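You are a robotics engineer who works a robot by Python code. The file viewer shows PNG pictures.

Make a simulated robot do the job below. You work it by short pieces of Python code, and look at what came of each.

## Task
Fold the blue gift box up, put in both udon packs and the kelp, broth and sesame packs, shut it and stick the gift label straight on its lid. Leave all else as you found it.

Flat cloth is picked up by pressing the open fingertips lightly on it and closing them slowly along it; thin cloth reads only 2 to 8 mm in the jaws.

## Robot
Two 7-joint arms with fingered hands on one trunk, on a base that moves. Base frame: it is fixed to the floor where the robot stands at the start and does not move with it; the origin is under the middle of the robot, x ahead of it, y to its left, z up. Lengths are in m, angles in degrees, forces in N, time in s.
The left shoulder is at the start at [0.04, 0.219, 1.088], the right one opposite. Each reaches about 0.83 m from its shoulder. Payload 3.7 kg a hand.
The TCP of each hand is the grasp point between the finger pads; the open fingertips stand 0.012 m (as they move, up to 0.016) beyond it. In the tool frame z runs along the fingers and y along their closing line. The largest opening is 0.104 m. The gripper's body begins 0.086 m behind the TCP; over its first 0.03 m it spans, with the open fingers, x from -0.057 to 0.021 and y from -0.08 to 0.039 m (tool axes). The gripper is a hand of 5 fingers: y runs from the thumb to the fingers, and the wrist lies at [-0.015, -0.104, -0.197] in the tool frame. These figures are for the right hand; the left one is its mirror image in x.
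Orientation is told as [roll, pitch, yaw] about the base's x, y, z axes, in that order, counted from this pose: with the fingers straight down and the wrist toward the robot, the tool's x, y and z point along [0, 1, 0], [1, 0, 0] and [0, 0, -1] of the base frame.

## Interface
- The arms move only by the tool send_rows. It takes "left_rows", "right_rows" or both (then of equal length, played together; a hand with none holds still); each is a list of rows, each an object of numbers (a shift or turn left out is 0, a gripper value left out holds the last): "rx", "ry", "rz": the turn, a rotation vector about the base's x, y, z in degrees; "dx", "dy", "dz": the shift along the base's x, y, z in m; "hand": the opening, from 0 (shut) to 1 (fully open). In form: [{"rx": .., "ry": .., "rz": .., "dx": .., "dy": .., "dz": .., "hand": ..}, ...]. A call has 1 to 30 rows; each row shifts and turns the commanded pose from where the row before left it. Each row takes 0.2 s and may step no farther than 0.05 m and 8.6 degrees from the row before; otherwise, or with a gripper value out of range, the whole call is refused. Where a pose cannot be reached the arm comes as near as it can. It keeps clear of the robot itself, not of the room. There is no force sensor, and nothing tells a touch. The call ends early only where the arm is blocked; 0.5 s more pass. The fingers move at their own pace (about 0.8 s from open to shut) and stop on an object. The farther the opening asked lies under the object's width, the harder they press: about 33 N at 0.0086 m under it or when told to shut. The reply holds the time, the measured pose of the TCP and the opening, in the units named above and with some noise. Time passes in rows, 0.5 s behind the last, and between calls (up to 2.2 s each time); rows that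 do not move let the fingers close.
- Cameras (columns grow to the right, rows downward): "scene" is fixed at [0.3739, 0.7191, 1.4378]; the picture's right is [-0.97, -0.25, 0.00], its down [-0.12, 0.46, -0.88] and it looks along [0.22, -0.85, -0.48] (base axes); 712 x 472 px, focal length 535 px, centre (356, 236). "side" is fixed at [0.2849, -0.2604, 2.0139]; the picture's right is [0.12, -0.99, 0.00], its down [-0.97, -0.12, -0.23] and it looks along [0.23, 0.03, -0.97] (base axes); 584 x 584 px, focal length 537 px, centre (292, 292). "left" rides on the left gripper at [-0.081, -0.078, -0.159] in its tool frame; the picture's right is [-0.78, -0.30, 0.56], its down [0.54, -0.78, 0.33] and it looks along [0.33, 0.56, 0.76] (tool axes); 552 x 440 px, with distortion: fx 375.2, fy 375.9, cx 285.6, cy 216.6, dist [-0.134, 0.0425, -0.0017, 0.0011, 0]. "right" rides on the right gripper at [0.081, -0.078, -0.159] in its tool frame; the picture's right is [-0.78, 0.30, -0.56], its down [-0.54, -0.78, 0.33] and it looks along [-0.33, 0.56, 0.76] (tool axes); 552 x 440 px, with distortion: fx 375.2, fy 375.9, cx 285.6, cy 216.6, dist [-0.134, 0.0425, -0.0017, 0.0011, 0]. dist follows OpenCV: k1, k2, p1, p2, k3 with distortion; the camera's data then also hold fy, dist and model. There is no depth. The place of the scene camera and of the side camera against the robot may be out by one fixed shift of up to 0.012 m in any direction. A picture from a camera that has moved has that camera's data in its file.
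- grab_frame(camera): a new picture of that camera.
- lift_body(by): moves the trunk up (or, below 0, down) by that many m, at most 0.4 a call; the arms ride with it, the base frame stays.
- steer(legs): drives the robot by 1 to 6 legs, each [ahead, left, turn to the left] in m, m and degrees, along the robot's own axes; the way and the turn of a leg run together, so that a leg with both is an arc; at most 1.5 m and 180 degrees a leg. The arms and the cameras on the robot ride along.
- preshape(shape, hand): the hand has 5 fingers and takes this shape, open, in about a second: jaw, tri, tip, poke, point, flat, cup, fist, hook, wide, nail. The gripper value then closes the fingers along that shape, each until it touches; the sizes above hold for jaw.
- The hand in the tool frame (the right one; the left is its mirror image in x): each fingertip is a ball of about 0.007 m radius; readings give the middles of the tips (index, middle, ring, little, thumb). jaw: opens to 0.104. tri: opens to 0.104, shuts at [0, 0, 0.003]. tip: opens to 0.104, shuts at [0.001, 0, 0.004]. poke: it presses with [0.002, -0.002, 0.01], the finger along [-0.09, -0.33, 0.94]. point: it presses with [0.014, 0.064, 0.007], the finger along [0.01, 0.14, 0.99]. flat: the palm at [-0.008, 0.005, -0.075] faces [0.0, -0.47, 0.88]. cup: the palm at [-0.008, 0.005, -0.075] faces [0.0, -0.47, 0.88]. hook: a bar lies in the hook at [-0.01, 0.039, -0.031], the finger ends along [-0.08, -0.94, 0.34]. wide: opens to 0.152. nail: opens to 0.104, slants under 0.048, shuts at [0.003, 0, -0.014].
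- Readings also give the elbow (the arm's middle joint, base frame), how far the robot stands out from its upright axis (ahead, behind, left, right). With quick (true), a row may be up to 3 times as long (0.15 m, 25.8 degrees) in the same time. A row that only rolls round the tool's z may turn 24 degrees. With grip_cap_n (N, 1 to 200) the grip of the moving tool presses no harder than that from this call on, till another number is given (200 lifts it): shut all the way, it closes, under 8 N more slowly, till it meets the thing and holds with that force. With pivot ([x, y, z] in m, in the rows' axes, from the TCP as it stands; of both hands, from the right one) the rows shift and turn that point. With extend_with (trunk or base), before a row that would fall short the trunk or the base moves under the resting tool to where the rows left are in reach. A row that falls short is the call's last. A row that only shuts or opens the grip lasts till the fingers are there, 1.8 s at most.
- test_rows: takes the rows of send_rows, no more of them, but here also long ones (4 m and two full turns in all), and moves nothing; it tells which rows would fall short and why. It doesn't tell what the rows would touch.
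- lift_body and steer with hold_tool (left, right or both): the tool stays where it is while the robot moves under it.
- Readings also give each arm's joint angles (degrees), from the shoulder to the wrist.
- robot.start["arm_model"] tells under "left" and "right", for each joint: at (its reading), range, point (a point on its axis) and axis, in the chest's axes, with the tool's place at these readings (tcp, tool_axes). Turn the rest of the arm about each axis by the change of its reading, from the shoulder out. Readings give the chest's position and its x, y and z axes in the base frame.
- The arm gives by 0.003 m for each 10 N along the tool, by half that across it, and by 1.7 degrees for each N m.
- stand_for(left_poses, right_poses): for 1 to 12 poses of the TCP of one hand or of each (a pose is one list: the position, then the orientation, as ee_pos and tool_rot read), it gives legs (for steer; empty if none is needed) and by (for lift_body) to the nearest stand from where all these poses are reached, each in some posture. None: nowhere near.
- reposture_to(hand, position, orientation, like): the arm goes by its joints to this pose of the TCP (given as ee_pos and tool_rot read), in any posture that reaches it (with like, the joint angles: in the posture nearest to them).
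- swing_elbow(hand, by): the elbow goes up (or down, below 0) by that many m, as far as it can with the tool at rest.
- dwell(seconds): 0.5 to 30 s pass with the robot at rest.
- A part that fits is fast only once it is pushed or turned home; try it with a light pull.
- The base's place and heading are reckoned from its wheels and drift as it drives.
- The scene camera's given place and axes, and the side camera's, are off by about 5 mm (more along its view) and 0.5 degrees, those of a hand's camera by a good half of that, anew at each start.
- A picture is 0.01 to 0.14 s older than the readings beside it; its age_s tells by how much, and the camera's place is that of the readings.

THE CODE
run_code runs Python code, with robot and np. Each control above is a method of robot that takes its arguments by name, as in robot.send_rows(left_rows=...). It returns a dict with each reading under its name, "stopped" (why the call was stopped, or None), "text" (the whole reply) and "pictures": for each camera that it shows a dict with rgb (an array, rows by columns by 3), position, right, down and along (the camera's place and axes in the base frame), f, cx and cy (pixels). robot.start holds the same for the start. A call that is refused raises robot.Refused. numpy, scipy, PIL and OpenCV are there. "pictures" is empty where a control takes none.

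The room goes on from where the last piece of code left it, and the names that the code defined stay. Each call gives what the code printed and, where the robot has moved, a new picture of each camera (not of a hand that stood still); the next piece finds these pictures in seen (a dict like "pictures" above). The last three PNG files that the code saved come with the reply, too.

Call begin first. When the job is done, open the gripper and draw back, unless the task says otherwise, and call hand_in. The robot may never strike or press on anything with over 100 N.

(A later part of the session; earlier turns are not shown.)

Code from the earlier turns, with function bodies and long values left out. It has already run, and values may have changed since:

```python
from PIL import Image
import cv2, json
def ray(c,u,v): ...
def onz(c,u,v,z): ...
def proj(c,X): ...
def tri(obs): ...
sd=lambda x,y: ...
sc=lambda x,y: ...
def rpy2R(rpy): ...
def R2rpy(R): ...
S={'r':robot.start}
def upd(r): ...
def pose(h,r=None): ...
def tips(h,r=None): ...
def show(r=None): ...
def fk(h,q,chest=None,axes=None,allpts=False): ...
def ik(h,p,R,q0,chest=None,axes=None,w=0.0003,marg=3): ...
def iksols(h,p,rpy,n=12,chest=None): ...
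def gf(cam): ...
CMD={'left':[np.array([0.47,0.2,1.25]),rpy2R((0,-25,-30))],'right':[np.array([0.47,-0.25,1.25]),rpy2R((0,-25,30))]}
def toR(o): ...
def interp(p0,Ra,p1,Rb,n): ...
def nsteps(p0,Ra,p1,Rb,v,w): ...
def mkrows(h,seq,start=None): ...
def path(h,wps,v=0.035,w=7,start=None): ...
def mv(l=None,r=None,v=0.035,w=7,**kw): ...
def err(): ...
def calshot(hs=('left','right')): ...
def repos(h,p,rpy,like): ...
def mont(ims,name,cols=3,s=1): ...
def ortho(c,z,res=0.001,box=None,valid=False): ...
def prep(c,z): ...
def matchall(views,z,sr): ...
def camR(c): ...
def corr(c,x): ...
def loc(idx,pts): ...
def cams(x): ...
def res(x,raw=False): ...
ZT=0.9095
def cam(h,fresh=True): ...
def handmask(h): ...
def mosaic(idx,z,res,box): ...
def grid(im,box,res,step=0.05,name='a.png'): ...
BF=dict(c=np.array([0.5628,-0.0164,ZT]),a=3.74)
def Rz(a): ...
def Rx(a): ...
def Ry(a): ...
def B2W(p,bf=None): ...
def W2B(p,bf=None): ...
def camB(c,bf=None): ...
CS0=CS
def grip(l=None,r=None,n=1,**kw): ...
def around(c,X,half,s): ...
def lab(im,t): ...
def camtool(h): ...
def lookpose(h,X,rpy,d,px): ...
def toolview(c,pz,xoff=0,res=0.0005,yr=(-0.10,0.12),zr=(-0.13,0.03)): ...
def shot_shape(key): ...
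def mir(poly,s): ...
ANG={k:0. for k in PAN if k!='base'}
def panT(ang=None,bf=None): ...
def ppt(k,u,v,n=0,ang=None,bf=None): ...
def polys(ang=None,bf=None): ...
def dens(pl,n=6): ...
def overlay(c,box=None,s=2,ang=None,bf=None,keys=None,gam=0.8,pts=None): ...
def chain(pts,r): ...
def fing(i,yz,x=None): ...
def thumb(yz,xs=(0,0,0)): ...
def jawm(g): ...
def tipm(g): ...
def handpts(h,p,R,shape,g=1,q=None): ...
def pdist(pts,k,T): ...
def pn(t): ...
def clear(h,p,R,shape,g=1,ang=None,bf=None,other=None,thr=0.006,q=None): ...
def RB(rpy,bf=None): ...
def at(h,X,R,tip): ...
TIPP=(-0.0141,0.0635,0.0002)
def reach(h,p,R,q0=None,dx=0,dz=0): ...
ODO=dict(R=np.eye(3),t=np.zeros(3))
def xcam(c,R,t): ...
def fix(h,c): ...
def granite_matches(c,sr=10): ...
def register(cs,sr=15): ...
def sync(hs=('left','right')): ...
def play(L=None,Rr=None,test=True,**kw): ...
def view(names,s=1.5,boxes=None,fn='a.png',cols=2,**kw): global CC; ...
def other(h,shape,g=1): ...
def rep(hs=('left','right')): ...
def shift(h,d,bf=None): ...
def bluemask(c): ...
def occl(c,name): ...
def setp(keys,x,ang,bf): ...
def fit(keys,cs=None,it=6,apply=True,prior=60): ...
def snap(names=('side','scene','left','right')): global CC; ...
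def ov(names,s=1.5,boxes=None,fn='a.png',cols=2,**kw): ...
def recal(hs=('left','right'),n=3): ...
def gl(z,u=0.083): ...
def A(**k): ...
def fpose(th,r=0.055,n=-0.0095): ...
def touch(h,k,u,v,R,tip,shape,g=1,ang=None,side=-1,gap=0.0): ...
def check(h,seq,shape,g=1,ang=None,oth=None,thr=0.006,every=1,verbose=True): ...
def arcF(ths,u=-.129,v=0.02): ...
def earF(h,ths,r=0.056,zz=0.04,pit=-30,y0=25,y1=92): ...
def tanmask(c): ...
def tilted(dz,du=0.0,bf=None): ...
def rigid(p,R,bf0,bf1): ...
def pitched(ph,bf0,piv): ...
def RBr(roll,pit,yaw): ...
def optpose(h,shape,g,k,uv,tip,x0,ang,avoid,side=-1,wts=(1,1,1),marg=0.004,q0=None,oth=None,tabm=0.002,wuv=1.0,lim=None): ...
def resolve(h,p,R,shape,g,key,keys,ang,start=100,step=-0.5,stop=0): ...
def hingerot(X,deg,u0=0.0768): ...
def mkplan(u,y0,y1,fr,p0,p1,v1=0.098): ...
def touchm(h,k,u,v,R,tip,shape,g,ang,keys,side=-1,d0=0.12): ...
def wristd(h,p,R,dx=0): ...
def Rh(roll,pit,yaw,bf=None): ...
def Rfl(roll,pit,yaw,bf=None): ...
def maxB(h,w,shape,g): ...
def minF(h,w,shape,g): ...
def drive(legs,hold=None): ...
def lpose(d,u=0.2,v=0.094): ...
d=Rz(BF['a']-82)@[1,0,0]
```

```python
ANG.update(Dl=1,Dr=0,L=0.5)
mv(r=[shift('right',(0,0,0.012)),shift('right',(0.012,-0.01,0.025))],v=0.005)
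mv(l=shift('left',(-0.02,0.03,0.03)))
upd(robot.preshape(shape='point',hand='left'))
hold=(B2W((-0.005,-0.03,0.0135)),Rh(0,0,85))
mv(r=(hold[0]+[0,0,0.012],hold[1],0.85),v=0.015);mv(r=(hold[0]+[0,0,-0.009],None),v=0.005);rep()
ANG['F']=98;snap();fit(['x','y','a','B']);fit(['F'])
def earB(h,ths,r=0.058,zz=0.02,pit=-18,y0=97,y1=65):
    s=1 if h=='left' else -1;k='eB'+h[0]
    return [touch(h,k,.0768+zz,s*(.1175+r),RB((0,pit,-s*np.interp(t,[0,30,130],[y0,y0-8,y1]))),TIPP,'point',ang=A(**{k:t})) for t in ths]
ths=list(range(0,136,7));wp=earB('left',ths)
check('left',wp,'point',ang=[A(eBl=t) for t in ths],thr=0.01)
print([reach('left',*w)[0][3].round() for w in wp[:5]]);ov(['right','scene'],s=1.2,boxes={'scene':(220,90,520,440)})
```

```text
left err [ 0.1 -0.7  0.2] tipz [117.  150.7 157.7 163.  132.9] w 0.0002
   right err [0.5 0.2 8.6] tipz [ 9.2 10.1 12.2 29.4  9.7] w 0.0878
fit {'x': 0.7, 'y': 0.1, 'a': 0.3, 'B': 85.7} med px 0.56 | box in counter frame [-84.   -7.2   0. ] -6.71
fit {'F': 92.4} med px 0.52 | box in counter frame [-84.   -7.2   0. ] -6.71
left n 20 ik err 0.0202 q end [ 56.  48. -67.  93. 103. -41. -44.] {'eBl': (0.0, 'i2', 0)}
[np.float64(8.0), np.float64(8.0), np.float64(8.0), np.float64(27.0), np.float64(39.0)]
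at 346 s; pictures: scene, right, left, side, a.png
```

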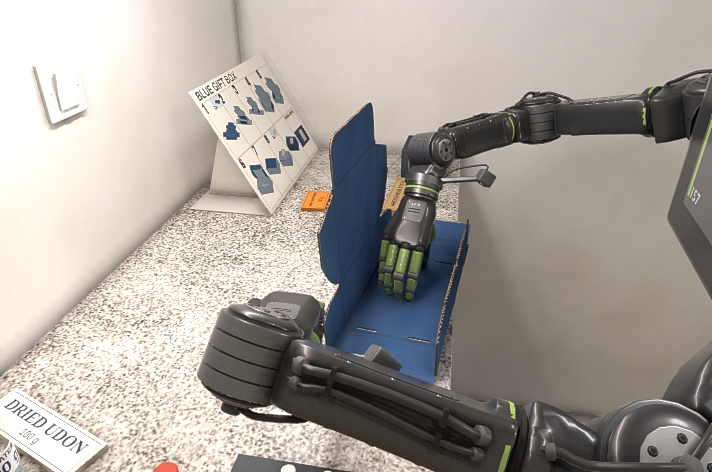

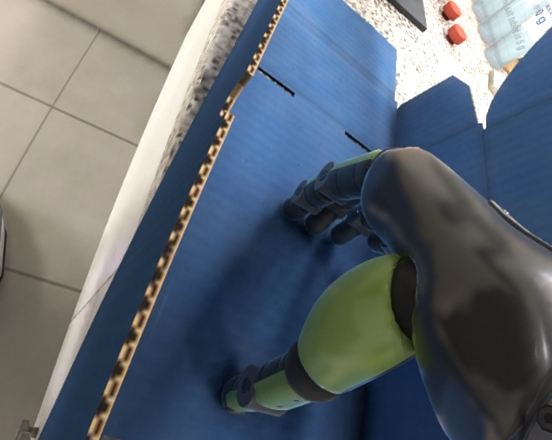

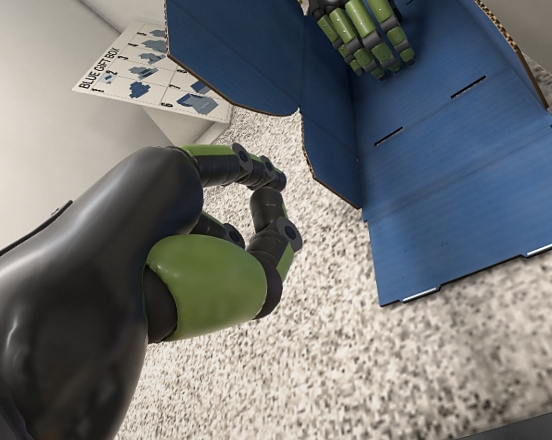

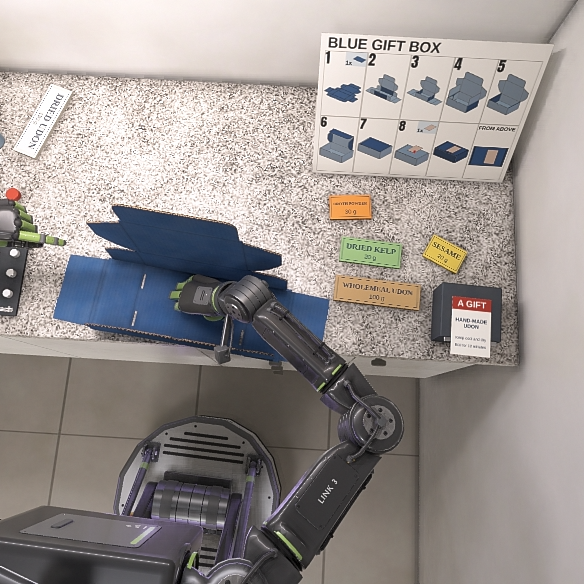

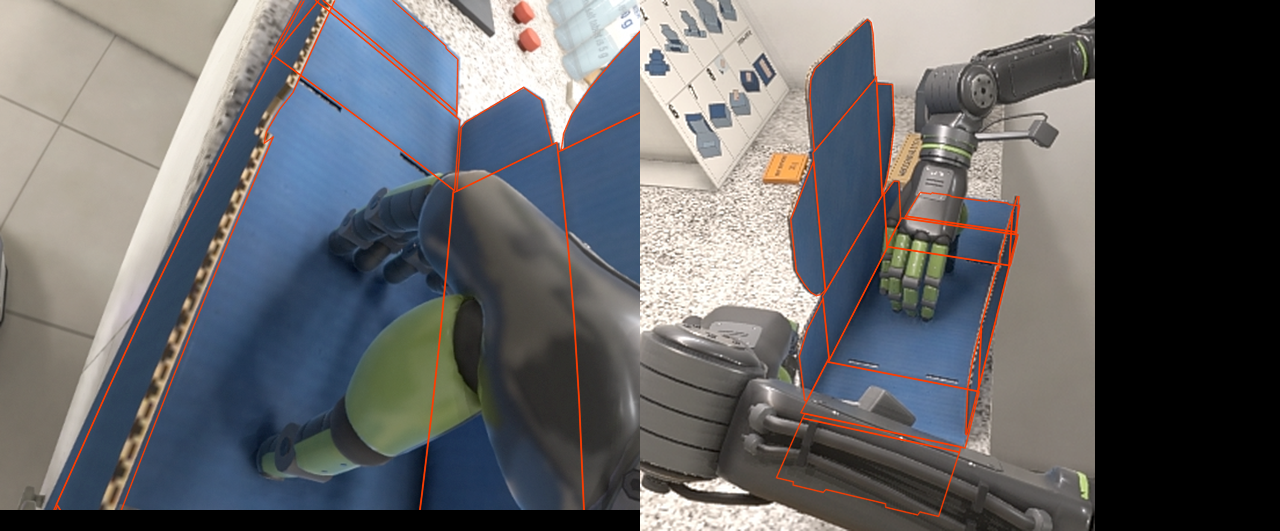

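```python
ANG['F']=91
ths=list(range(0,134,7));wp=earB('left',ths,pit=-22,y0=82,y1=62,zz=0.022)
w=check('left',wp,'point',ang=[A(eBl=t) for t in ths],thr=0.01)
pre=(wp[0][0]+Rz(BF['a'])@[0.012,0.003,0],wp[0][1])
seq=path('left',[(pre[0]+Rz(BF['a'])@[0,0.04,0.05],pre[1]),(pre[0]+Rz(BF['a'])@[0,0.03,0.0],pre[1]),pre],v=0.02);check('left',seq,'point',thr=0.01)
play(L=seq)
play(L=path('left',wp[:9],v=0.01));rep();ANG['eBl']=54;snap();fit(['x','y','a','B']);ov(['left','right'],s=1.2,keys=['B','eBl'])
```

```text
left n 20 ik err 0.0 q end [ 41.  45. -49.  95.  93. -45. -42.] {'eBl': (0.0, 'i1', 0)}
left n 9 ik err 0.0043 q end [ 68.  22. -48.  19. 111. -87. -99.] {}
TEST: left hand would fall short: row 6, 7 (row 6: the arm is stretched; short by 0.008 m and 0.0 degrees; another posture of the arm reaches the last pose; with extend_with the robot looks for a place from which the rows are in reach)
left fingertips at the last pose, as now bent (base frame): [[0.589, 0.147, 0.932], [0.604, 0.235, 0.958], [0.619, 0.241, 0.963], [0.631, 0.244, 0.967], [0.582, 0.186, 0.945]]
Traceback (most recent call last):
  File "code78", line 7, in <module>
    play(L=seq)
    ~~~~^^^^^^^
  File "code18", line 51, in play
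    if 'every row is in reach' not in tx: print('TEST:',tx);raise RuntimeError('out of reach')
                                                            ^^^^^^^^^^^^^^^^^^^^^^^^^^^^^^^^^^
RuntimeError: out of reach
at 346 s; pictures: scene, side
```

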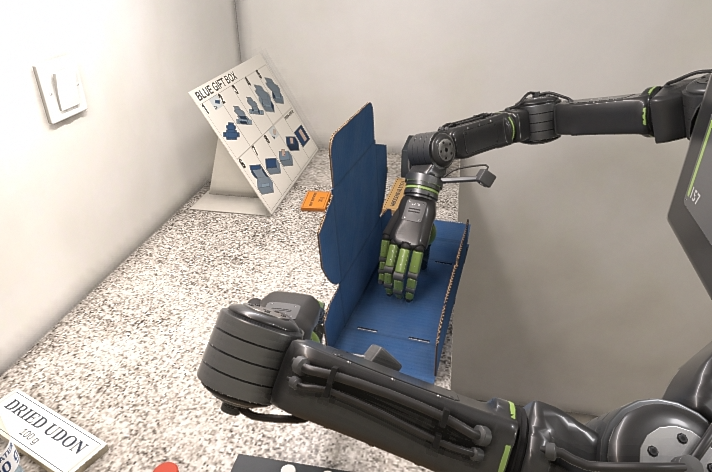

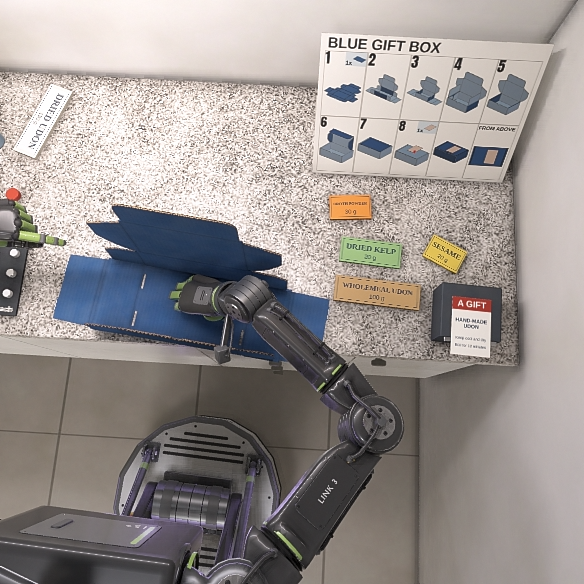

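```python
ths=list(range(0,134,7));wp=earB('left',ths,pit=-20,y0=76,y1=62,zz=0.022)
w=check('left',wp,'point',ang=[A(eBl=t) for t in ths],thr=0.01)
pre=(wp[0][0]+Rz(BF['a'])@[0.007,0.002,0],wp[0][1])
seq=path('left',[(pre[0]+Rz(BF['a'])@[0,0.04,0.05],pre[1]),(pre[0]+Rz(BF['a'])@[0,0.03,0.0],pre[1]),pre],v=0.02);check('left',seq,'point',thr=0.01)
play(L=seq)
play(L=path('left',wp[:9],v=0.01));rep();ANG['eBl']=54;snap();fit(['x','y','a','B']);ov(['left','right'],s=1.2,keys=['B','eBl'])
```

```text
left n 20 ik err 0.0 q end [ 44.  45. -50.  95.  92. -46. -39.] {'eBl': (0.0, 'i1', 1)}
left n 9 ik err 0.0 q end [ 60.  31. -47.  45. 110. -77. -83.] {'eBl': (7.2, 'i0', 8)}
   left err [-1.7 -0.7  0.4] tipz [26.7 55.2 60.5 64.8 41. ] w 0.0959
   right err [ 1.3  2.3 10.2] tipz [11.7 11.6 14.  31.2 11.2] w 0.0882
fit {'x': 0.1, 'y': 0.1, 'a': -0.1, 'B': 87.9} med px 0.57 | box in counter frame [-83.8  -7.1   0. ] -6.76
at 352 s; pictures: scene, left, side, a.png
```

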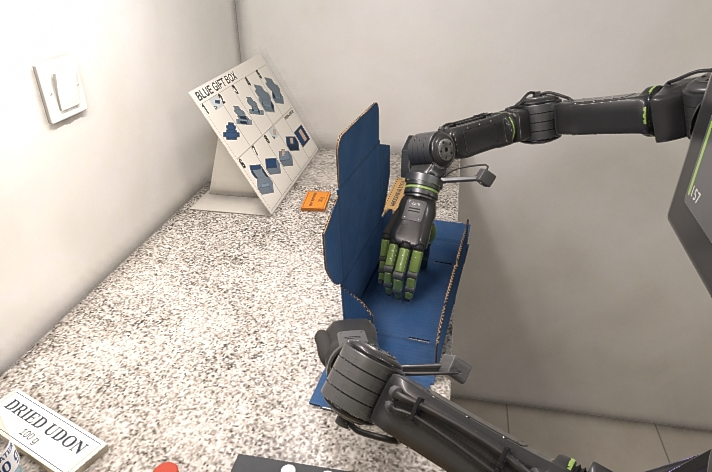

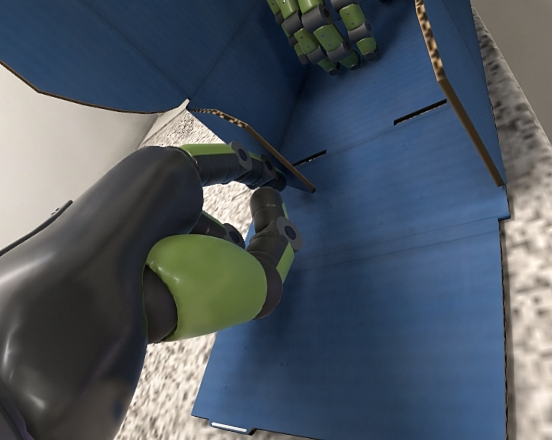

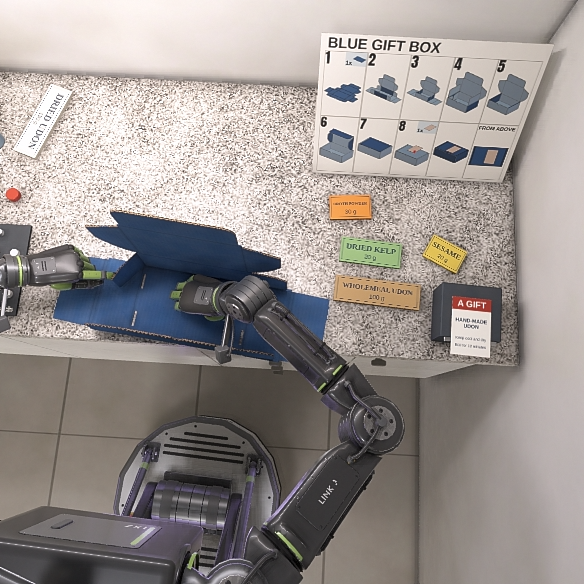

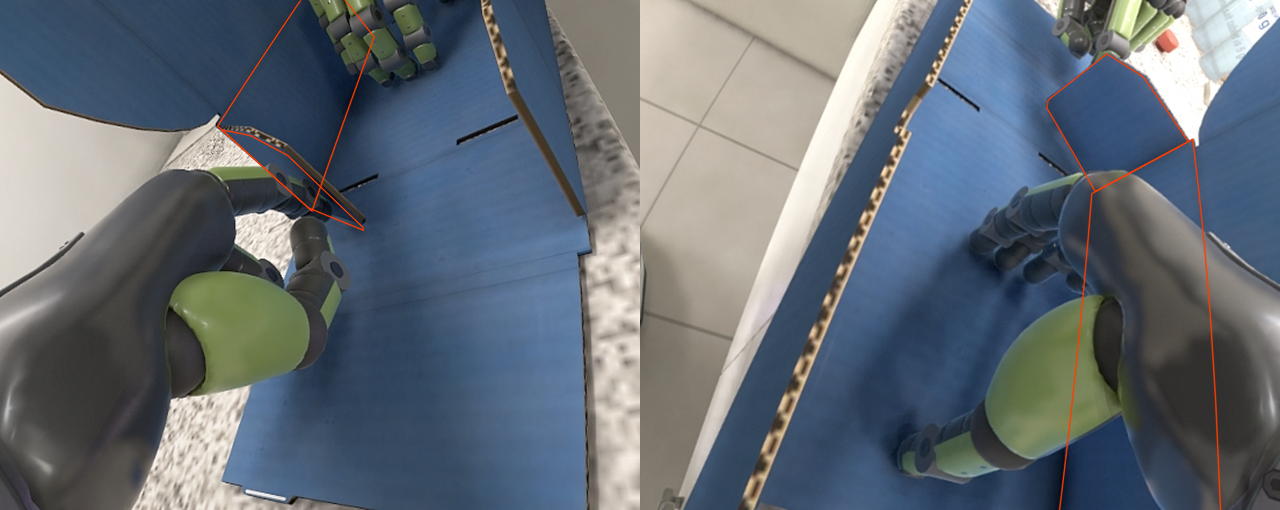

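```python
play(L=path('left',wp[9:19],v=0.01));rep();ANG['eBl']=126;snap();C1=CC
a=overlay(CC['left'],(150,0,552,300),s=1.5,keys=['B','eBl'])
play(L=path('left',wp[11:18][::-1],v=0.015));mv(l=shift('left',(-0.005,0.035,0.01)),v=0.015)
ANG['eBl']=85;snap();fit(['x','y','a','B'])
mont([a,overlay(CC['left'],(150,0,552,300),s=1.5,keys=['B','eBl'])],'a.png',cols=2)
```

```text
left err [-1.9  0.3  1.2] tipz [28.1 56.7 62.  66.2 42.5] w 0.0959
   right err [ 1.5  2.2 10.4] tipz [11.9 11.8 14.2 31.5 11.4] w 0.0881
fit {'x': -0.2, 'y': -0.6, 'a': 0.1, 'B': 83.3} med px 0.6 | box in counter frame [-84.1  -7.7   0. ] -6.7
at 357 s; pictures: scene, left, side, a.png
```

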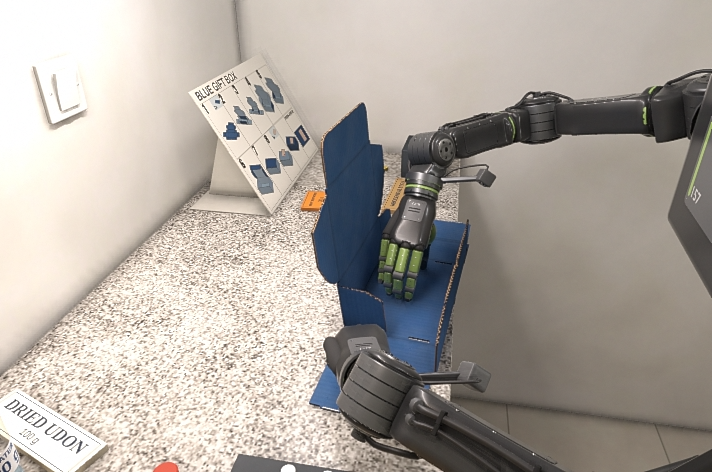

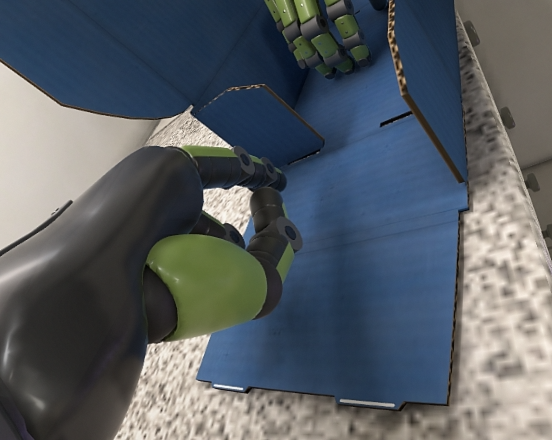

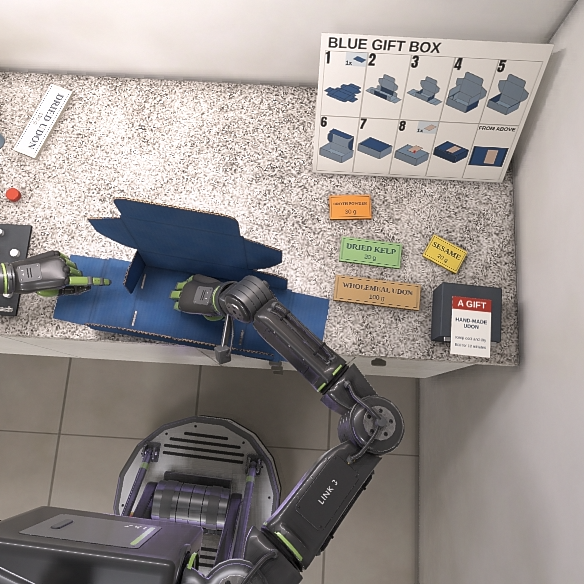

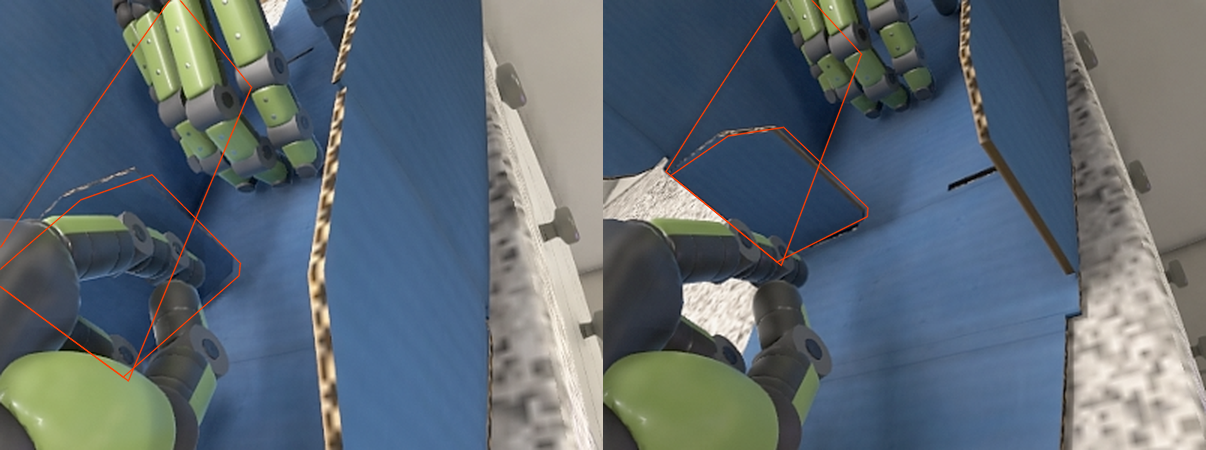

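```python
ANG['eBl']=87
Rl=RB((0,-15,-95))
ths=[93,90,86,82,78];wp=[touch('left','F',-.0768-0.062,0.095,Rl,TIPP,'point',ang=A(F=t),side=1) for t in ths]
pre=(wp[0][0]+Rz(BF['a'])@[0.012,0,0],Rl)
seq=path('left',[(CMD['left'][0]+[0,0.01,0.05],None),(pre[0]+Rz(BF['a'])@[0.01,0.05,0.01],Rl),pre],v=0.02)
check('left',seq,'point',thr=0.01);check('left',wp,'point',ang=[A(F=t) for t in ths],thr=0.01)
play(L=seq);play(L=path('left',wp+[pre],v=0.005));rep()
ANG['F']=85;snap();fit(['x','y','a','B','F']);ov(['right','scene'],s=1.2,boxes={'scene':(320,200,500,420)},keys=['F','eFl','eFr'])
```

```text
left n 11 ik err 0.0 q end [ 53.  41. -49.  87. 108. -78. -65.] {}
left n 5 ik err 0.0 q end [ 50.  45. -49.  95. 109. -76. -62.] {'F': (0.0, 'i2', 0), 'eFl': (-0.5, 'th2', 0)}
   left err [-0.3  0.3  0.2] tipz [ 62.4  98.6 104.4 108.7  80.5] w 0.0959
   right err [2.1 0.1 9.8] tipz [11.1 13.  13.5 30.8 10.3] w 0.0852
fit {'x': 0.5, 'y': 0.3, 'a': -0.0, 'B': 83.5, 'F': 84.2} med px 0.56 | box in counter frame [-83.6  -7.4   0. ] -6.71
at 363 s; pictures: scene, right, left, side, a.png
```

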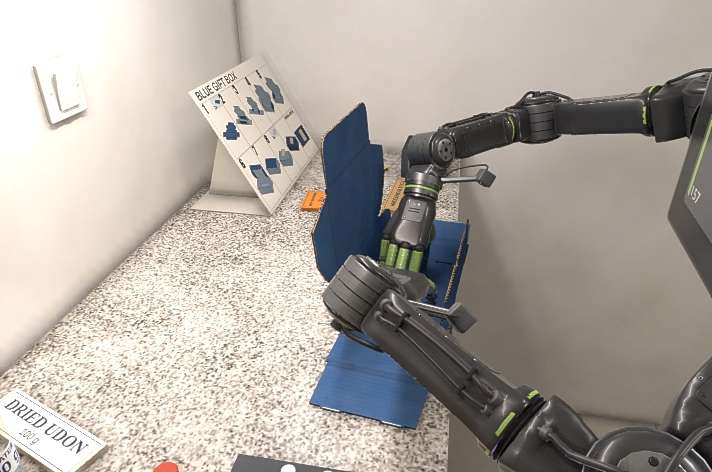

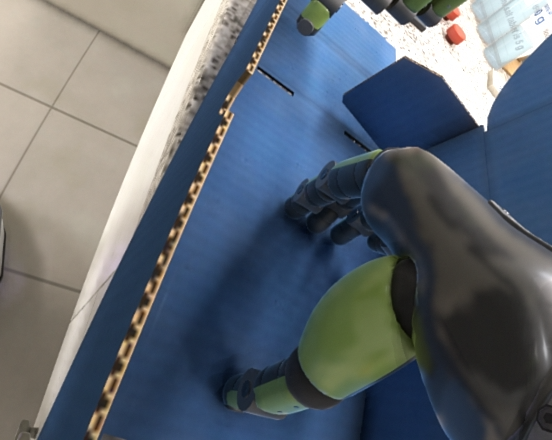

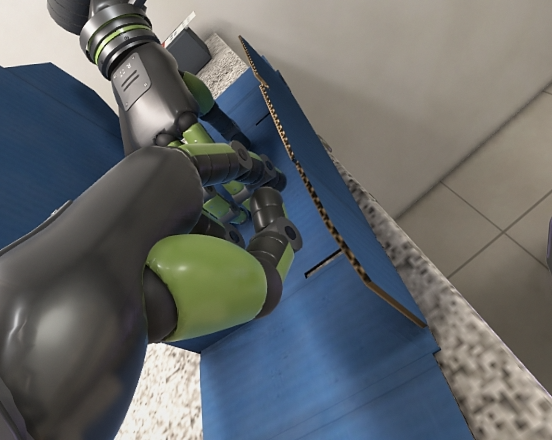

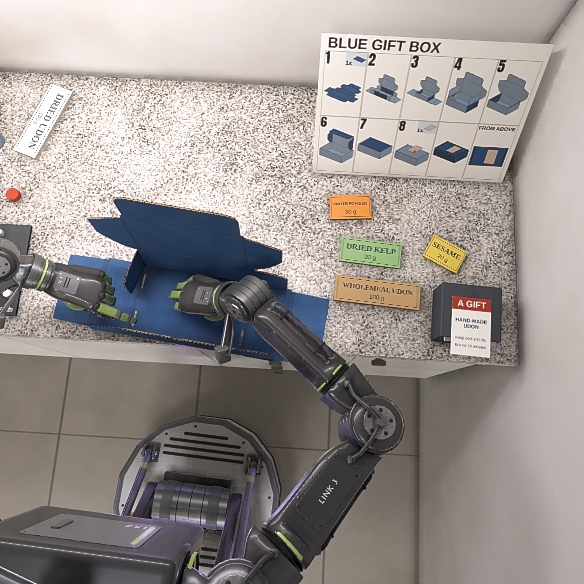

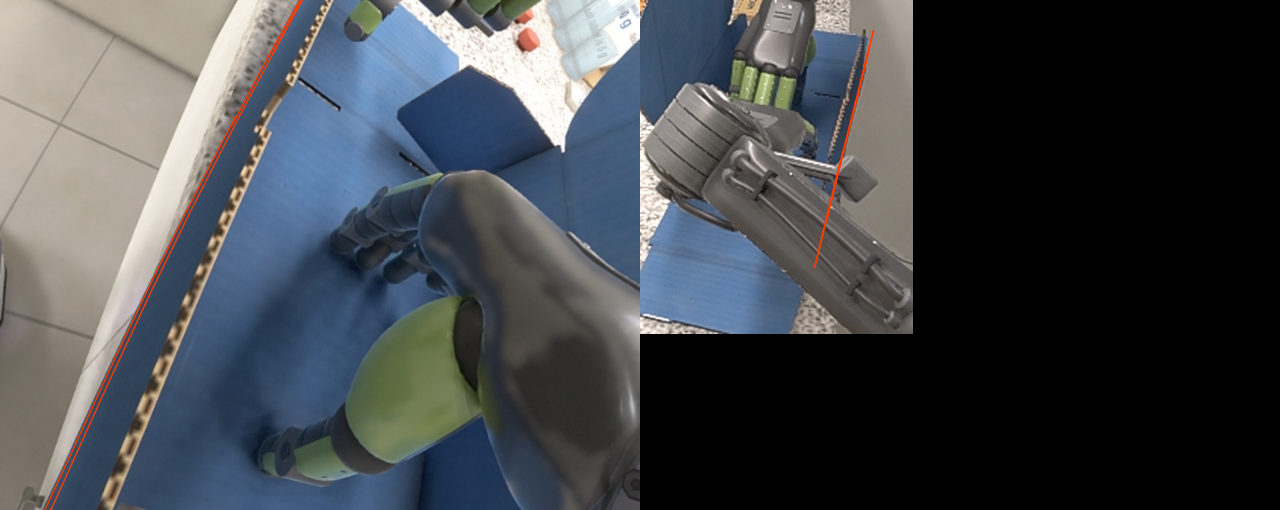

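```python
from scipy.ndimage import map_coordinates
FREE={'F':[((-.154,.115),(-.154,.012)),((-.154,-.012),(-.154,-.115))],'T':[((.375,.085),(.375,-.085))]}
for n,s in(('l',1),('r',-1)):
    FREE['eF'+n]=[((-.152,.12*s),(-.149,.165*s)),((-.149,.165*s),(-.137,.19*s)),((-.137,.19*s),(-.09,.19*s))]
    FREE['eB'+n]=[((.152,.12*s),(.148,.165*s)),((.148,.165*s),(.136,.19*s)),((.136,.19*s),(.09,.19*s))]
    FREE['S'+n]=[((-.078,.125*s),(-.078,.199*s))];FREE['I'+n]=[((-.074,.21*s),(-.0705,.28*s)),((-.07,.2815*s),(.07,.2815*s))]
    FREE['D'+n]=[((.18,.149*s),(.22,.178*s)),((.22,.178*s),(.272,.178*s)),((.272,.178*s),(.296,.112*s))]
def edgefit(key,span=20,pans=None,apply=True,names=None):
    out={};ts=np.arange(ANG[key]-span,ANG[key]+span,0.5);tot=0
    for n in names or CC:
        c=CC[n];f=c['rgb'].astype(np.float32);tn=np.clip(((f[:,:,0]-f[:,:,2])/(f.mean(2)+15)-0.13)*5,0,1)*(f[:,:,0]>=f[:,:,1]);tn=cv2.GaussianBlur(tn,(0,0),1.0 if n in('side','scene') else 2.5);sc=[]
        for t in ts:
            T=panT(A(**{key:t}));E=np.concatenate([np.c_[np.linspace(a,b,int(np.hypot(a[0]-b[0],a[1]-b[1])/0.002)),np.zeros(int(np.hypot(a[0]-b[0],a[1]-b[1])/0.002))]@T[k][0].T+T[k][1] for k in(pans or[key]) for a,b in FREE[k]])
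            d=E-c['position'];ok=(d@c['along']>0.02)&(np.linalg.norm(d,axis=1)<1.5*(d@c['along']));uv=proj(c,E[ok]) if ok.any() else np.zeros((0,2))
            sc.append(map_coordinates(tn,[uv[:,1],uv[:,0]],order=1).sum()/len(E) if ok.any() else 0)
        sc=np.array(sc);tot=tot+sc;out[n]=(float(ts[sc.argmax()].round(1)),float(sc.max().round(2)))
    print(key,'edge fit',ts[tot.argmax()].round(1),out)
    if apply: ANG[key]=float(ts[tot.argmax()])
ANG['F']=90;edgefit('F');edgefit('eBl')
```

```text
F edge fit 91.5 {'side': (91.0, 0.029999999329447746), 'scene': (91.5, 0.25999999046325684), 'left': (91.5, 0.38999998569488525), 'right': (91.0, 0.5899999737739563)}
eBl edge fit 67.0 {'side': (67.0, 0.0), 'scene': (67.0, 0.0), 'left': (67.0, 0.0), 'right': (74.5, 0.0)}
at 363 s; pictures: none, as the robot has not moved
```

```python
ANG['eBl']=87
play(L=path('left',wp,v=0.005));upd(robot.dwell(seconds=8));snap();ANG['F']=80;edgefit('F')
mv(l=pre,v=0.005);snap();ANG['F']=88;edgefit('F')
```

```text
F edge fit 79.0 {'side': (79.0, 0.07000000029802322), 'scene': (78.5, 0.3199999928474426), 'left': (78.5, 0.4000000059604645), 'right': (79.0, 0.5600000023841858)}
F edge fit 89.0 {'side': (88.5, 0.019999999552965164), 'scene': (89.0, 0.27000001072883606), 'left': (89.0, 0.4099999964237213), 'right': (89.0, 0.5799999833106995)}
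at 375 s; pictures: scene, left, side
```

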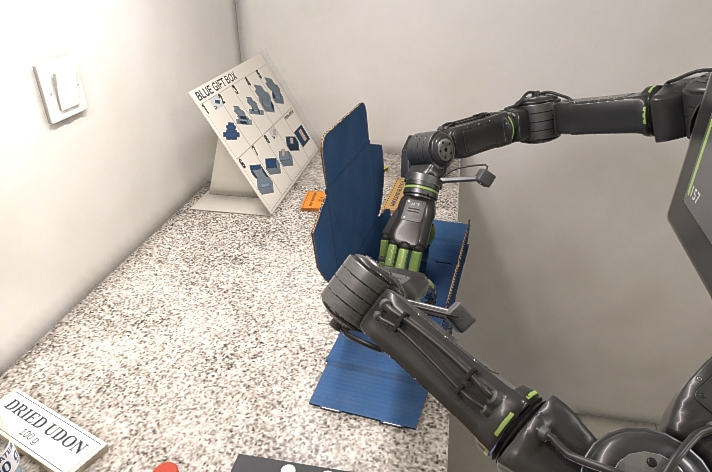

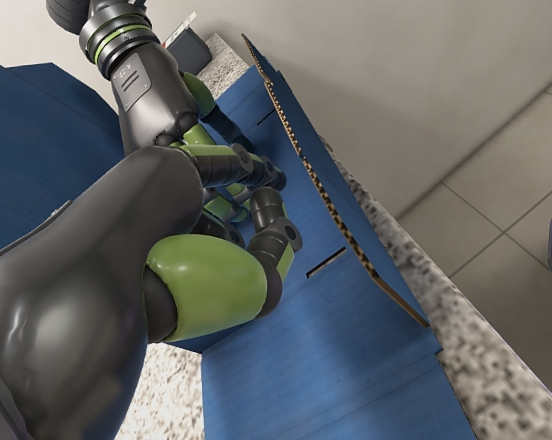

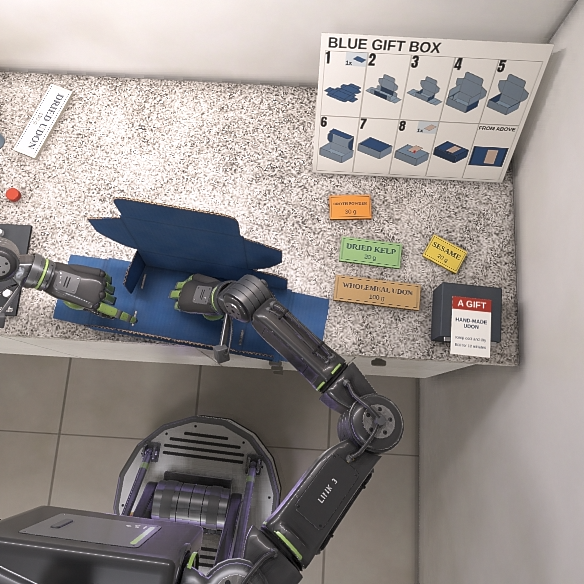

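```python
wp2=[touch('left','F',-.0768-0.062,0.095,Rl,TIPP,'point',ang=A(F=t),side=1) for t in(88,82,76,72)]
play(L=path('left',wp2,v=0.005));upd(robot.dwell(seconds=6))
mv(l=pre,v=0.006);snap();ANG['F']=85;edgefit('F')
ths=list(range(0,127,7));wp=earF('left',ths,pit=-20,y0=30,y1=80,zz=0.022,r=0.058)
check('left',wp,'point',ang=[A(eFl=t) for t in ths],thr=0.01)
pre=(wp[0][0]+Rz(BF['a'])@[-0.012,0.0,0],wp[0][1])
seq=path('left',[(CMD['left'][0]+[0.0,0.03,0.05],None),(pre[0]+[-0.01,0.0,0.085],RB((0,-20,-45))),pre],v=0.02);check('left',seq,'point',thr=0.01)
print(robot.test_rows(left_rows=mkrows('left',seq))['text'])
```

```text
F edge fit 83.5 {'side': (83.0, 0.12999999523162842), 'scene': (83.5, 0.4300000071525574), 'left': (84.0, 0.4300000071525574), 'right': (83.5, 0.6000000238418579)}
left n 19 ik err 0.0 q end [ 42.  43. -44.  91. 104. -63. -60.] {'eFl': (0.0, 'i1', 0)}
left n 16 ik err 0.0 q end [ 13.  80. -49. 139.   7. -30.  59.] {}
every row is in reach
left fingertips at the last pose, as now bent (base frame): [[0.387, 0.154, 0.931], [0.328, 0.219, 0.961], [0.333, 0.235, 0.966], [0.338, 0.246, 0.969], [0.353, 0.173, 0.946]]
at 385 s; pictures: scene, side
```

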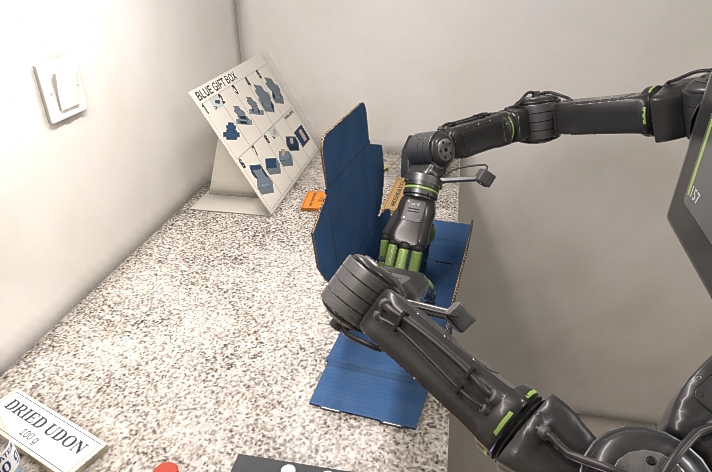

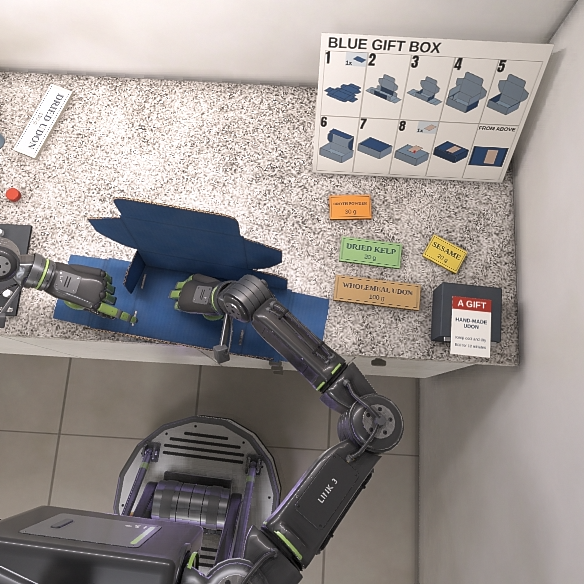

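```python
wp=earF('left',ths,pit=-20,y0=48,y1=80,zz=0.022,r=0.058)
check('left',wp,'point',ang=[A(eFl=t) for t in ths],thr=0.01)
pre=(wp[0][0]+Rz(BF['a'])@[-0.012,0.0,0],wp[0][1])
seq=path('left',[(CMD['left'][0]+[0.0,0.03,0.05],None),(pre[0]+[-0.01,0.0,0.08],RB((0,-20,-60))),pre],v=0.02);check('left',seq,'point',thr=0.01)
play(L=seq);play(L=path('left',wp[:9],v=0.01));rep();ANG['eFl']=54;snap();edgefit('F');edgefit('eFl',span=50)
if 40<ANG['eFl']<70:
    play(L=path('left',wp[9:],v=0.01));rep();upd(robot.dwell(seconds=1))
    play(L=path('left',wp[11:18][::-1],v=0.015));mv(l=shift('left',(0.0,0.035,0.01)),v=0.015)
    ANG['eFl']=85;snap();fit(['x','y','a','B']);edgefit('F');edgefit('eFl');edgefit('eBl')
```

```text
left n 19 ik err 0.0 q end [ 45.  46. -50.  91. 108. -60. -61.] {'eFl': (0.0, 'i1', 0)}
left n 14 ik err 0.0 q end [ 20.  81. -49. 128.  78. -16. -15.] {}
   left err [-2.3 -0.  -0.3] tipz [28.6 56.  61.2 65.3 42. ] w 0.0
   right err [ 2.8  2.2 10.1] tipz [11.3 11.1 13.6 30.8 10.4] w 0.0875
F edge fit 89.5 {'side': (89.0, 0.019999999552965164), 'scene': (89.5, 0.25999999046325684), 'left': (102.5, 0.07000000029802322), 'right': (89.5, 0.6000000238418579)}
eFl edge fit 52.0 {'side': (51.5, 0.03999999910593033), 'scene': (54.0, 0.0), 'left': (64.5, 0.009999999776482582), 'right': (14.5, 0.0)}
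   left err [-1.5  0.3  0.3] tipz [30.7 57.6 62.9 67.1 43.6] w 0.0961
   right err [ 2.8  2.1 10.1] tipz [11.3 11.6 13.6 30.8 10.4] w 0.0875
fit {'x': -0.1, 'y': 0.2, 'a': -0.0, 'B': 83.4} med px 0.57 | box in counter frame [-83.7  -7.2   0. ] -6.75
F edge fit 89.0 {'side': (89.5, 0.03999999910593033), 'scene': (89.0, 0.2800000011920929), 'left': (90.5, 0.03999999910593033), 'right': (89.0, 0.6000000238418579)}
eFl edge fit 89.5 {'side': (104.5, 0.009999999776482582), 'scene': (90.5, 0.009999999776482582), 'left': (100.0, 0.009999999776482582), 'right': (87.5, 0.019999999552965164)}
eBl edge fit 81.5 {'side': (67.0, 0.0), 'scene': (84.5, 0.0), 'left': (82.0, 0.029999999329447746), 'right': (78.5, 0.0)}
at 397 s; pictures: scene, left, side
```

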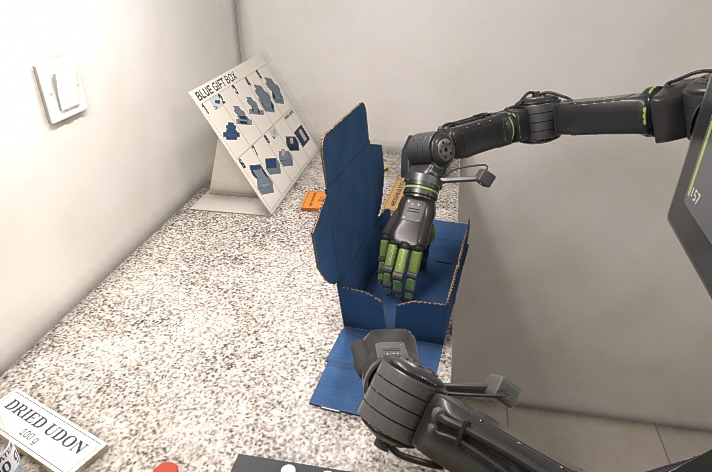

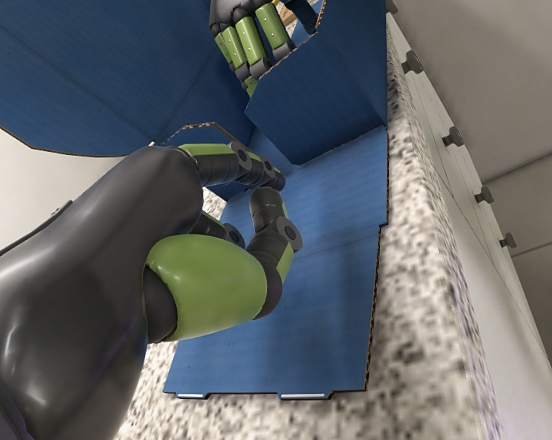

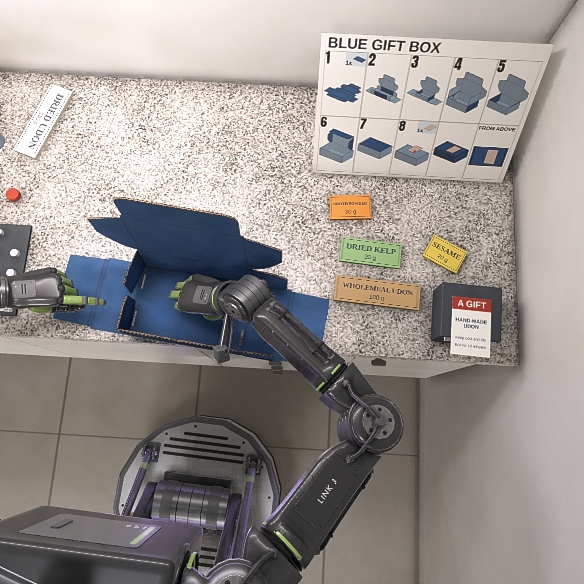

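```python
ANG['eBl']=84
mv(r=[shift('right',(0,0,0.02))],v=0.006)
mv(r=[shift('right',(-0.005,0,0.09)),(B2W((-0.02,-0.27,0.13)),RB((0,-15,70)))],l=shift('left',(0,0.02,0.09)),v=0.025)
upd(robot.preshape(shape='jaw',hand='left'));upd(robot.preshape(shape='point',hand='right'))
recal()
hold=(B2W((-0.005,0.025,0.0135)),Rh(0,0,-85))
seq=path('left',[(CMD['left'][0]+[0,0,0.02],hold[1],0.85),(hold[0]+[0,0,0.11],hold[1]),(hold[0]+[0,0,0.01],hold[1])],v=0.025);check('left',seq,'jaw',0.85,thr=0.01)
play(L=seq);mv(l=(hold[0]+[0,0,-0.009],None),v=0.005);rep()
snap();fit(['x','y','a','B']);edgefit('F')
ths=list(range(0,127,7));wp=earB('right',ths,pit=-20,y0=78,y1=62,zz=0.022)
w=check('right',wp,'point',ang=[A(eBr=t) for t in ths],thr=0.01)
pre=(wp[0][0]+Rz(BF['a'])@[0.007,-0.002,0],wp[0][1])
seq=path('right',[(pre[0]+Rz(BF['a'])@[0,-0.04,0.05],pre[1]),(pre[0]+Rz(BF['a'])@[0,-0.03,0.0],pre[1]),pre],v=0.02);check('right',seq,'point',thr=0.01)
print('lowest near packs',min((lambda P_:(P_[0][:,2]-P_[1])[P_[0][:,1]<-0.29].min())(handpts('right',*e[:2],'point')) for e in seq+wp)-ZT)
```

```text
left n 18 ik err 0.0 q end [ 63.  22. -64.  85.  84. -70. -35.] {'base': (9.8, 'm2', 17)}
   left err [ 2.3 -1.8  8.9] tipz [12.1 11.4 14.3 30.7 11. ] w 0.0836
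   right err [-2.3 -0.2 -1.4] tipz [145.2 183.5 188.3 191.7 163.8] w 0.0958
fit {'x': -1.0, 'y': -0.3, 'a': -0.3, 'B': 83.2} med px 0.54 | box in counter frame [-84.7  -7.4   0. ] -7.04
F edge fit 89.0 {'side': (91.0, 0.05999999865889549), 'scene': (69.0, 0.03999999910593033), 'left': (89.0, 0.5799999833106995), 'right': (89.0, 0.25999999046325684)}
right n 19 ik err 0.0 q end [ 52.  62. -67. 101. 107. -32. -44.] {'eBr': (0.0, 'i1', 1)}
right n 13 ik err 0.0 q end [ 61.  44. -61.  50. 127. -72. -87.] {'eBr': (7.2, 'i0', 12)}
lowest near packs 0.017332156568050427
at 412 s; pictures: scene, right, left, side
```

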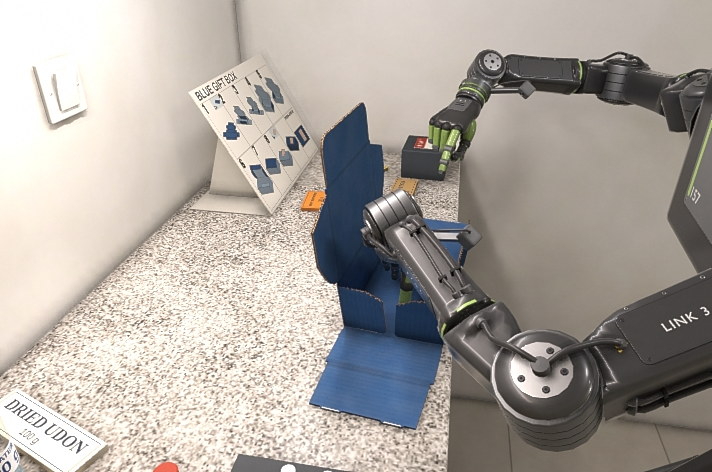

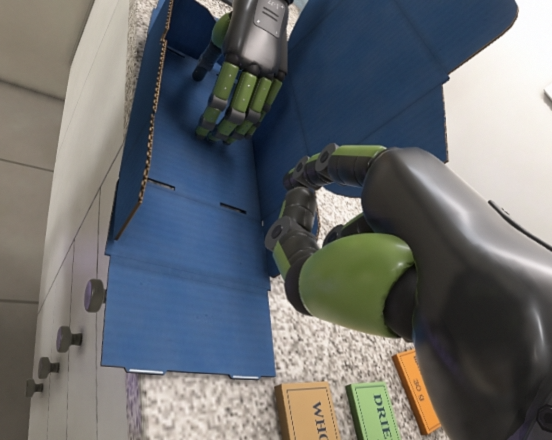

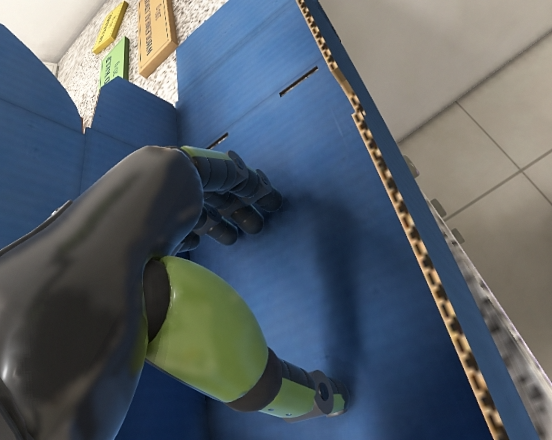

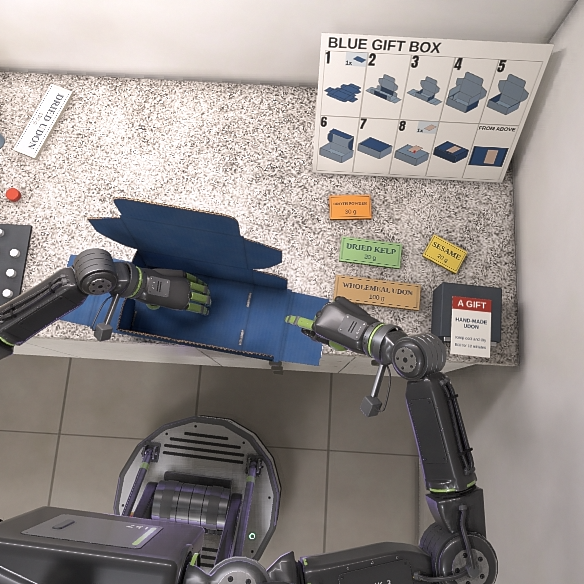

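```python
c1=CS0[19];c2=CS0[17];c3=CS0[16]
mont([np.array(Image.fromarray(c1['rgb']).crop((210,235,340,365)).resize((650,650),Image.LANCZOS)),np.array(Image.fromarray(c2['rgb']).crop((392,120,472,200)).resize((640,640),Image.LANCZOS))],'a.png',cols=2)
```

```text
at 412 s; pictures: a.png
```

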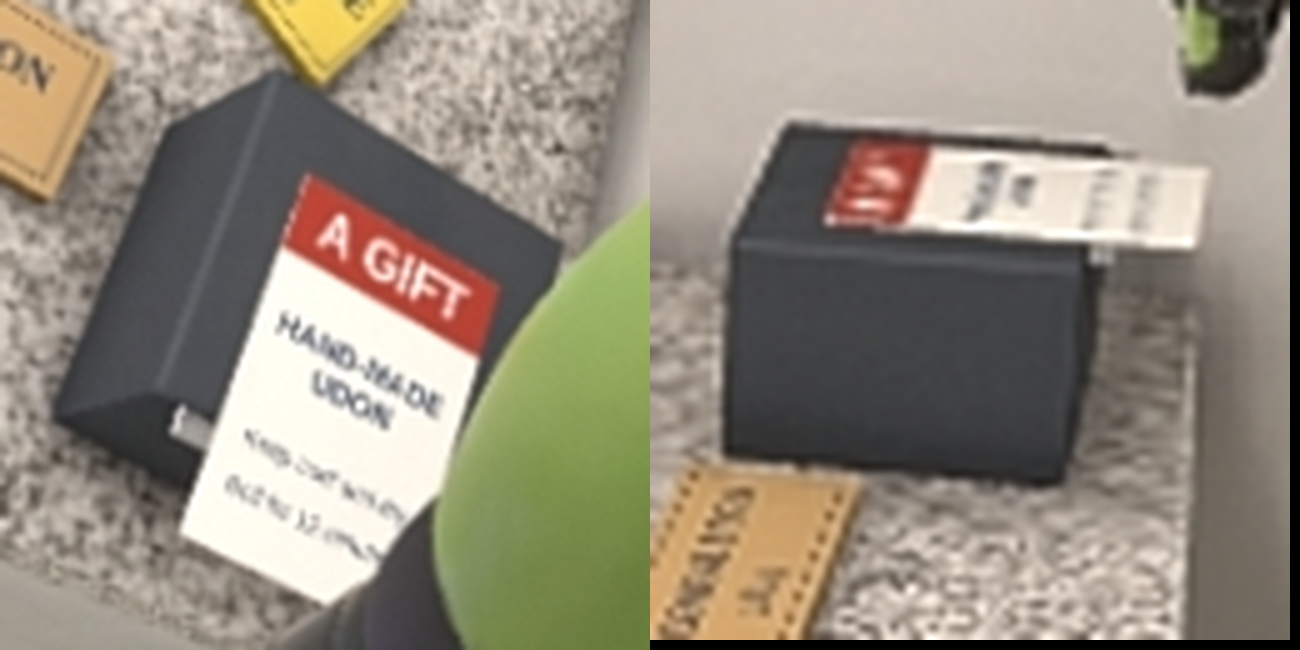

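```python
a_=lambda x,y:(c1,210+x/5-.5,235+y/5-.5);b_=lambda x,y:(c2,392+(x-650)/8-.5,120+y/8-.5);s_=lambda x,y:(c3,310+x/5-.5,180+y/5-.5)
LAB={}
for n,o in dict(dBL=[a_(277,72),b_(732,243),s_(668,515)],dBR=[a_(560,243),b_(790,125),s_(958,542)],dFL=[a_(160,392),b_(1085,252)],lBL=[a_(306,173),b_(823,222),s_(713,580)],lBR=[a_(498,286),b_(858,140),s_(908,598)],lFL=[a_(181,536),b_(1200,250),s_(703,868)],lFR=[b_(1213,166),s_(899,887)]).items():
    LAB[n],e=tri(o);print(n,LAB[n],e)
OBS={'dispenser':((0.43,-0.645,0.9),(0.595,-0.525,1.005)),'packsR':((0.53,-0.60,0.9),(0.79,-0.29,0.924)),'card':((0.80,-0.70,0.9),(1.03,-0.235,1.17)),'wallR':((-1,-0.9,0),(2,-0.675,2)),'wallB':((0.99,-1,0),(1.2,2,2)),
 'salt':((0.41,0.335,0.9),(0.625,0.475,0.94)),'caps':((0.66,0.385,0.9),(0.72,0.6,0.935)),'rack':((0.38,0.485,0.9),(0.63,0.9,1.02)),'tubes':((0.74,0.445,0.9),(1.0,0.9,1.10)),'udonL':((0.775,0.325,0.9),(0.965,0.43,0.924))}
_clear=clear
def clear(h,p,R,shape,g=1,ang=None,bf=None,other=None,thr=0.006,q=None):
    out=_clear(h,p,R,shape,g,ang,bf,other,thr,q);pts,rs,tag=handpts(h,p,R,shape,g,q);po=(pts-ODO['t'])@ODO['R']
    for k,(lo,hi) in OBS.items():
        d=np.linalg.norm(np.maximum(0,np.maximum(np.array(lo)-po,po-np.array(hi))),axis=1)-rs;i=d.argmin()
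        if d[i]<0.015: out['!'+k]=(round(float(d[i])*1000,1),pn(tag[i]))
    return out
check('right',seq+wp,'point',thr=-1)
```

```text
dBL [ 0.5802 -0.531   0.9817] [0.0008, 0.0004, 0.0009]
dBR [ 0.5818 -0.6456  0.9828] [0.0006, 0.0008, 0.0007]
dFL [ 0.4719 -0.5301  0.9887] [0.0005, 0.0005]
lBL [ 0.555  -0.5502  0.9841] [0.0002, 0.0003, 0.0002]
lBR [ 0.5558 -0.6259  0.9858] [0.0008, 0.0003, 0.0007]
lFL [ 0.4399 -0.5528  0.9845] [0.0002, 0.0007, 0.0008]
lFR [ 0.4416 -0.6271  0.9864] [0.0006, 0.0006]
right n 32 ik err 0.0 q end [ 52.  62. -67. 101. 107. -33. -44.] {'!packsR': (2.8, 'th1', 10)}
at 412 s; pictures: none, as the robot has not moved
```

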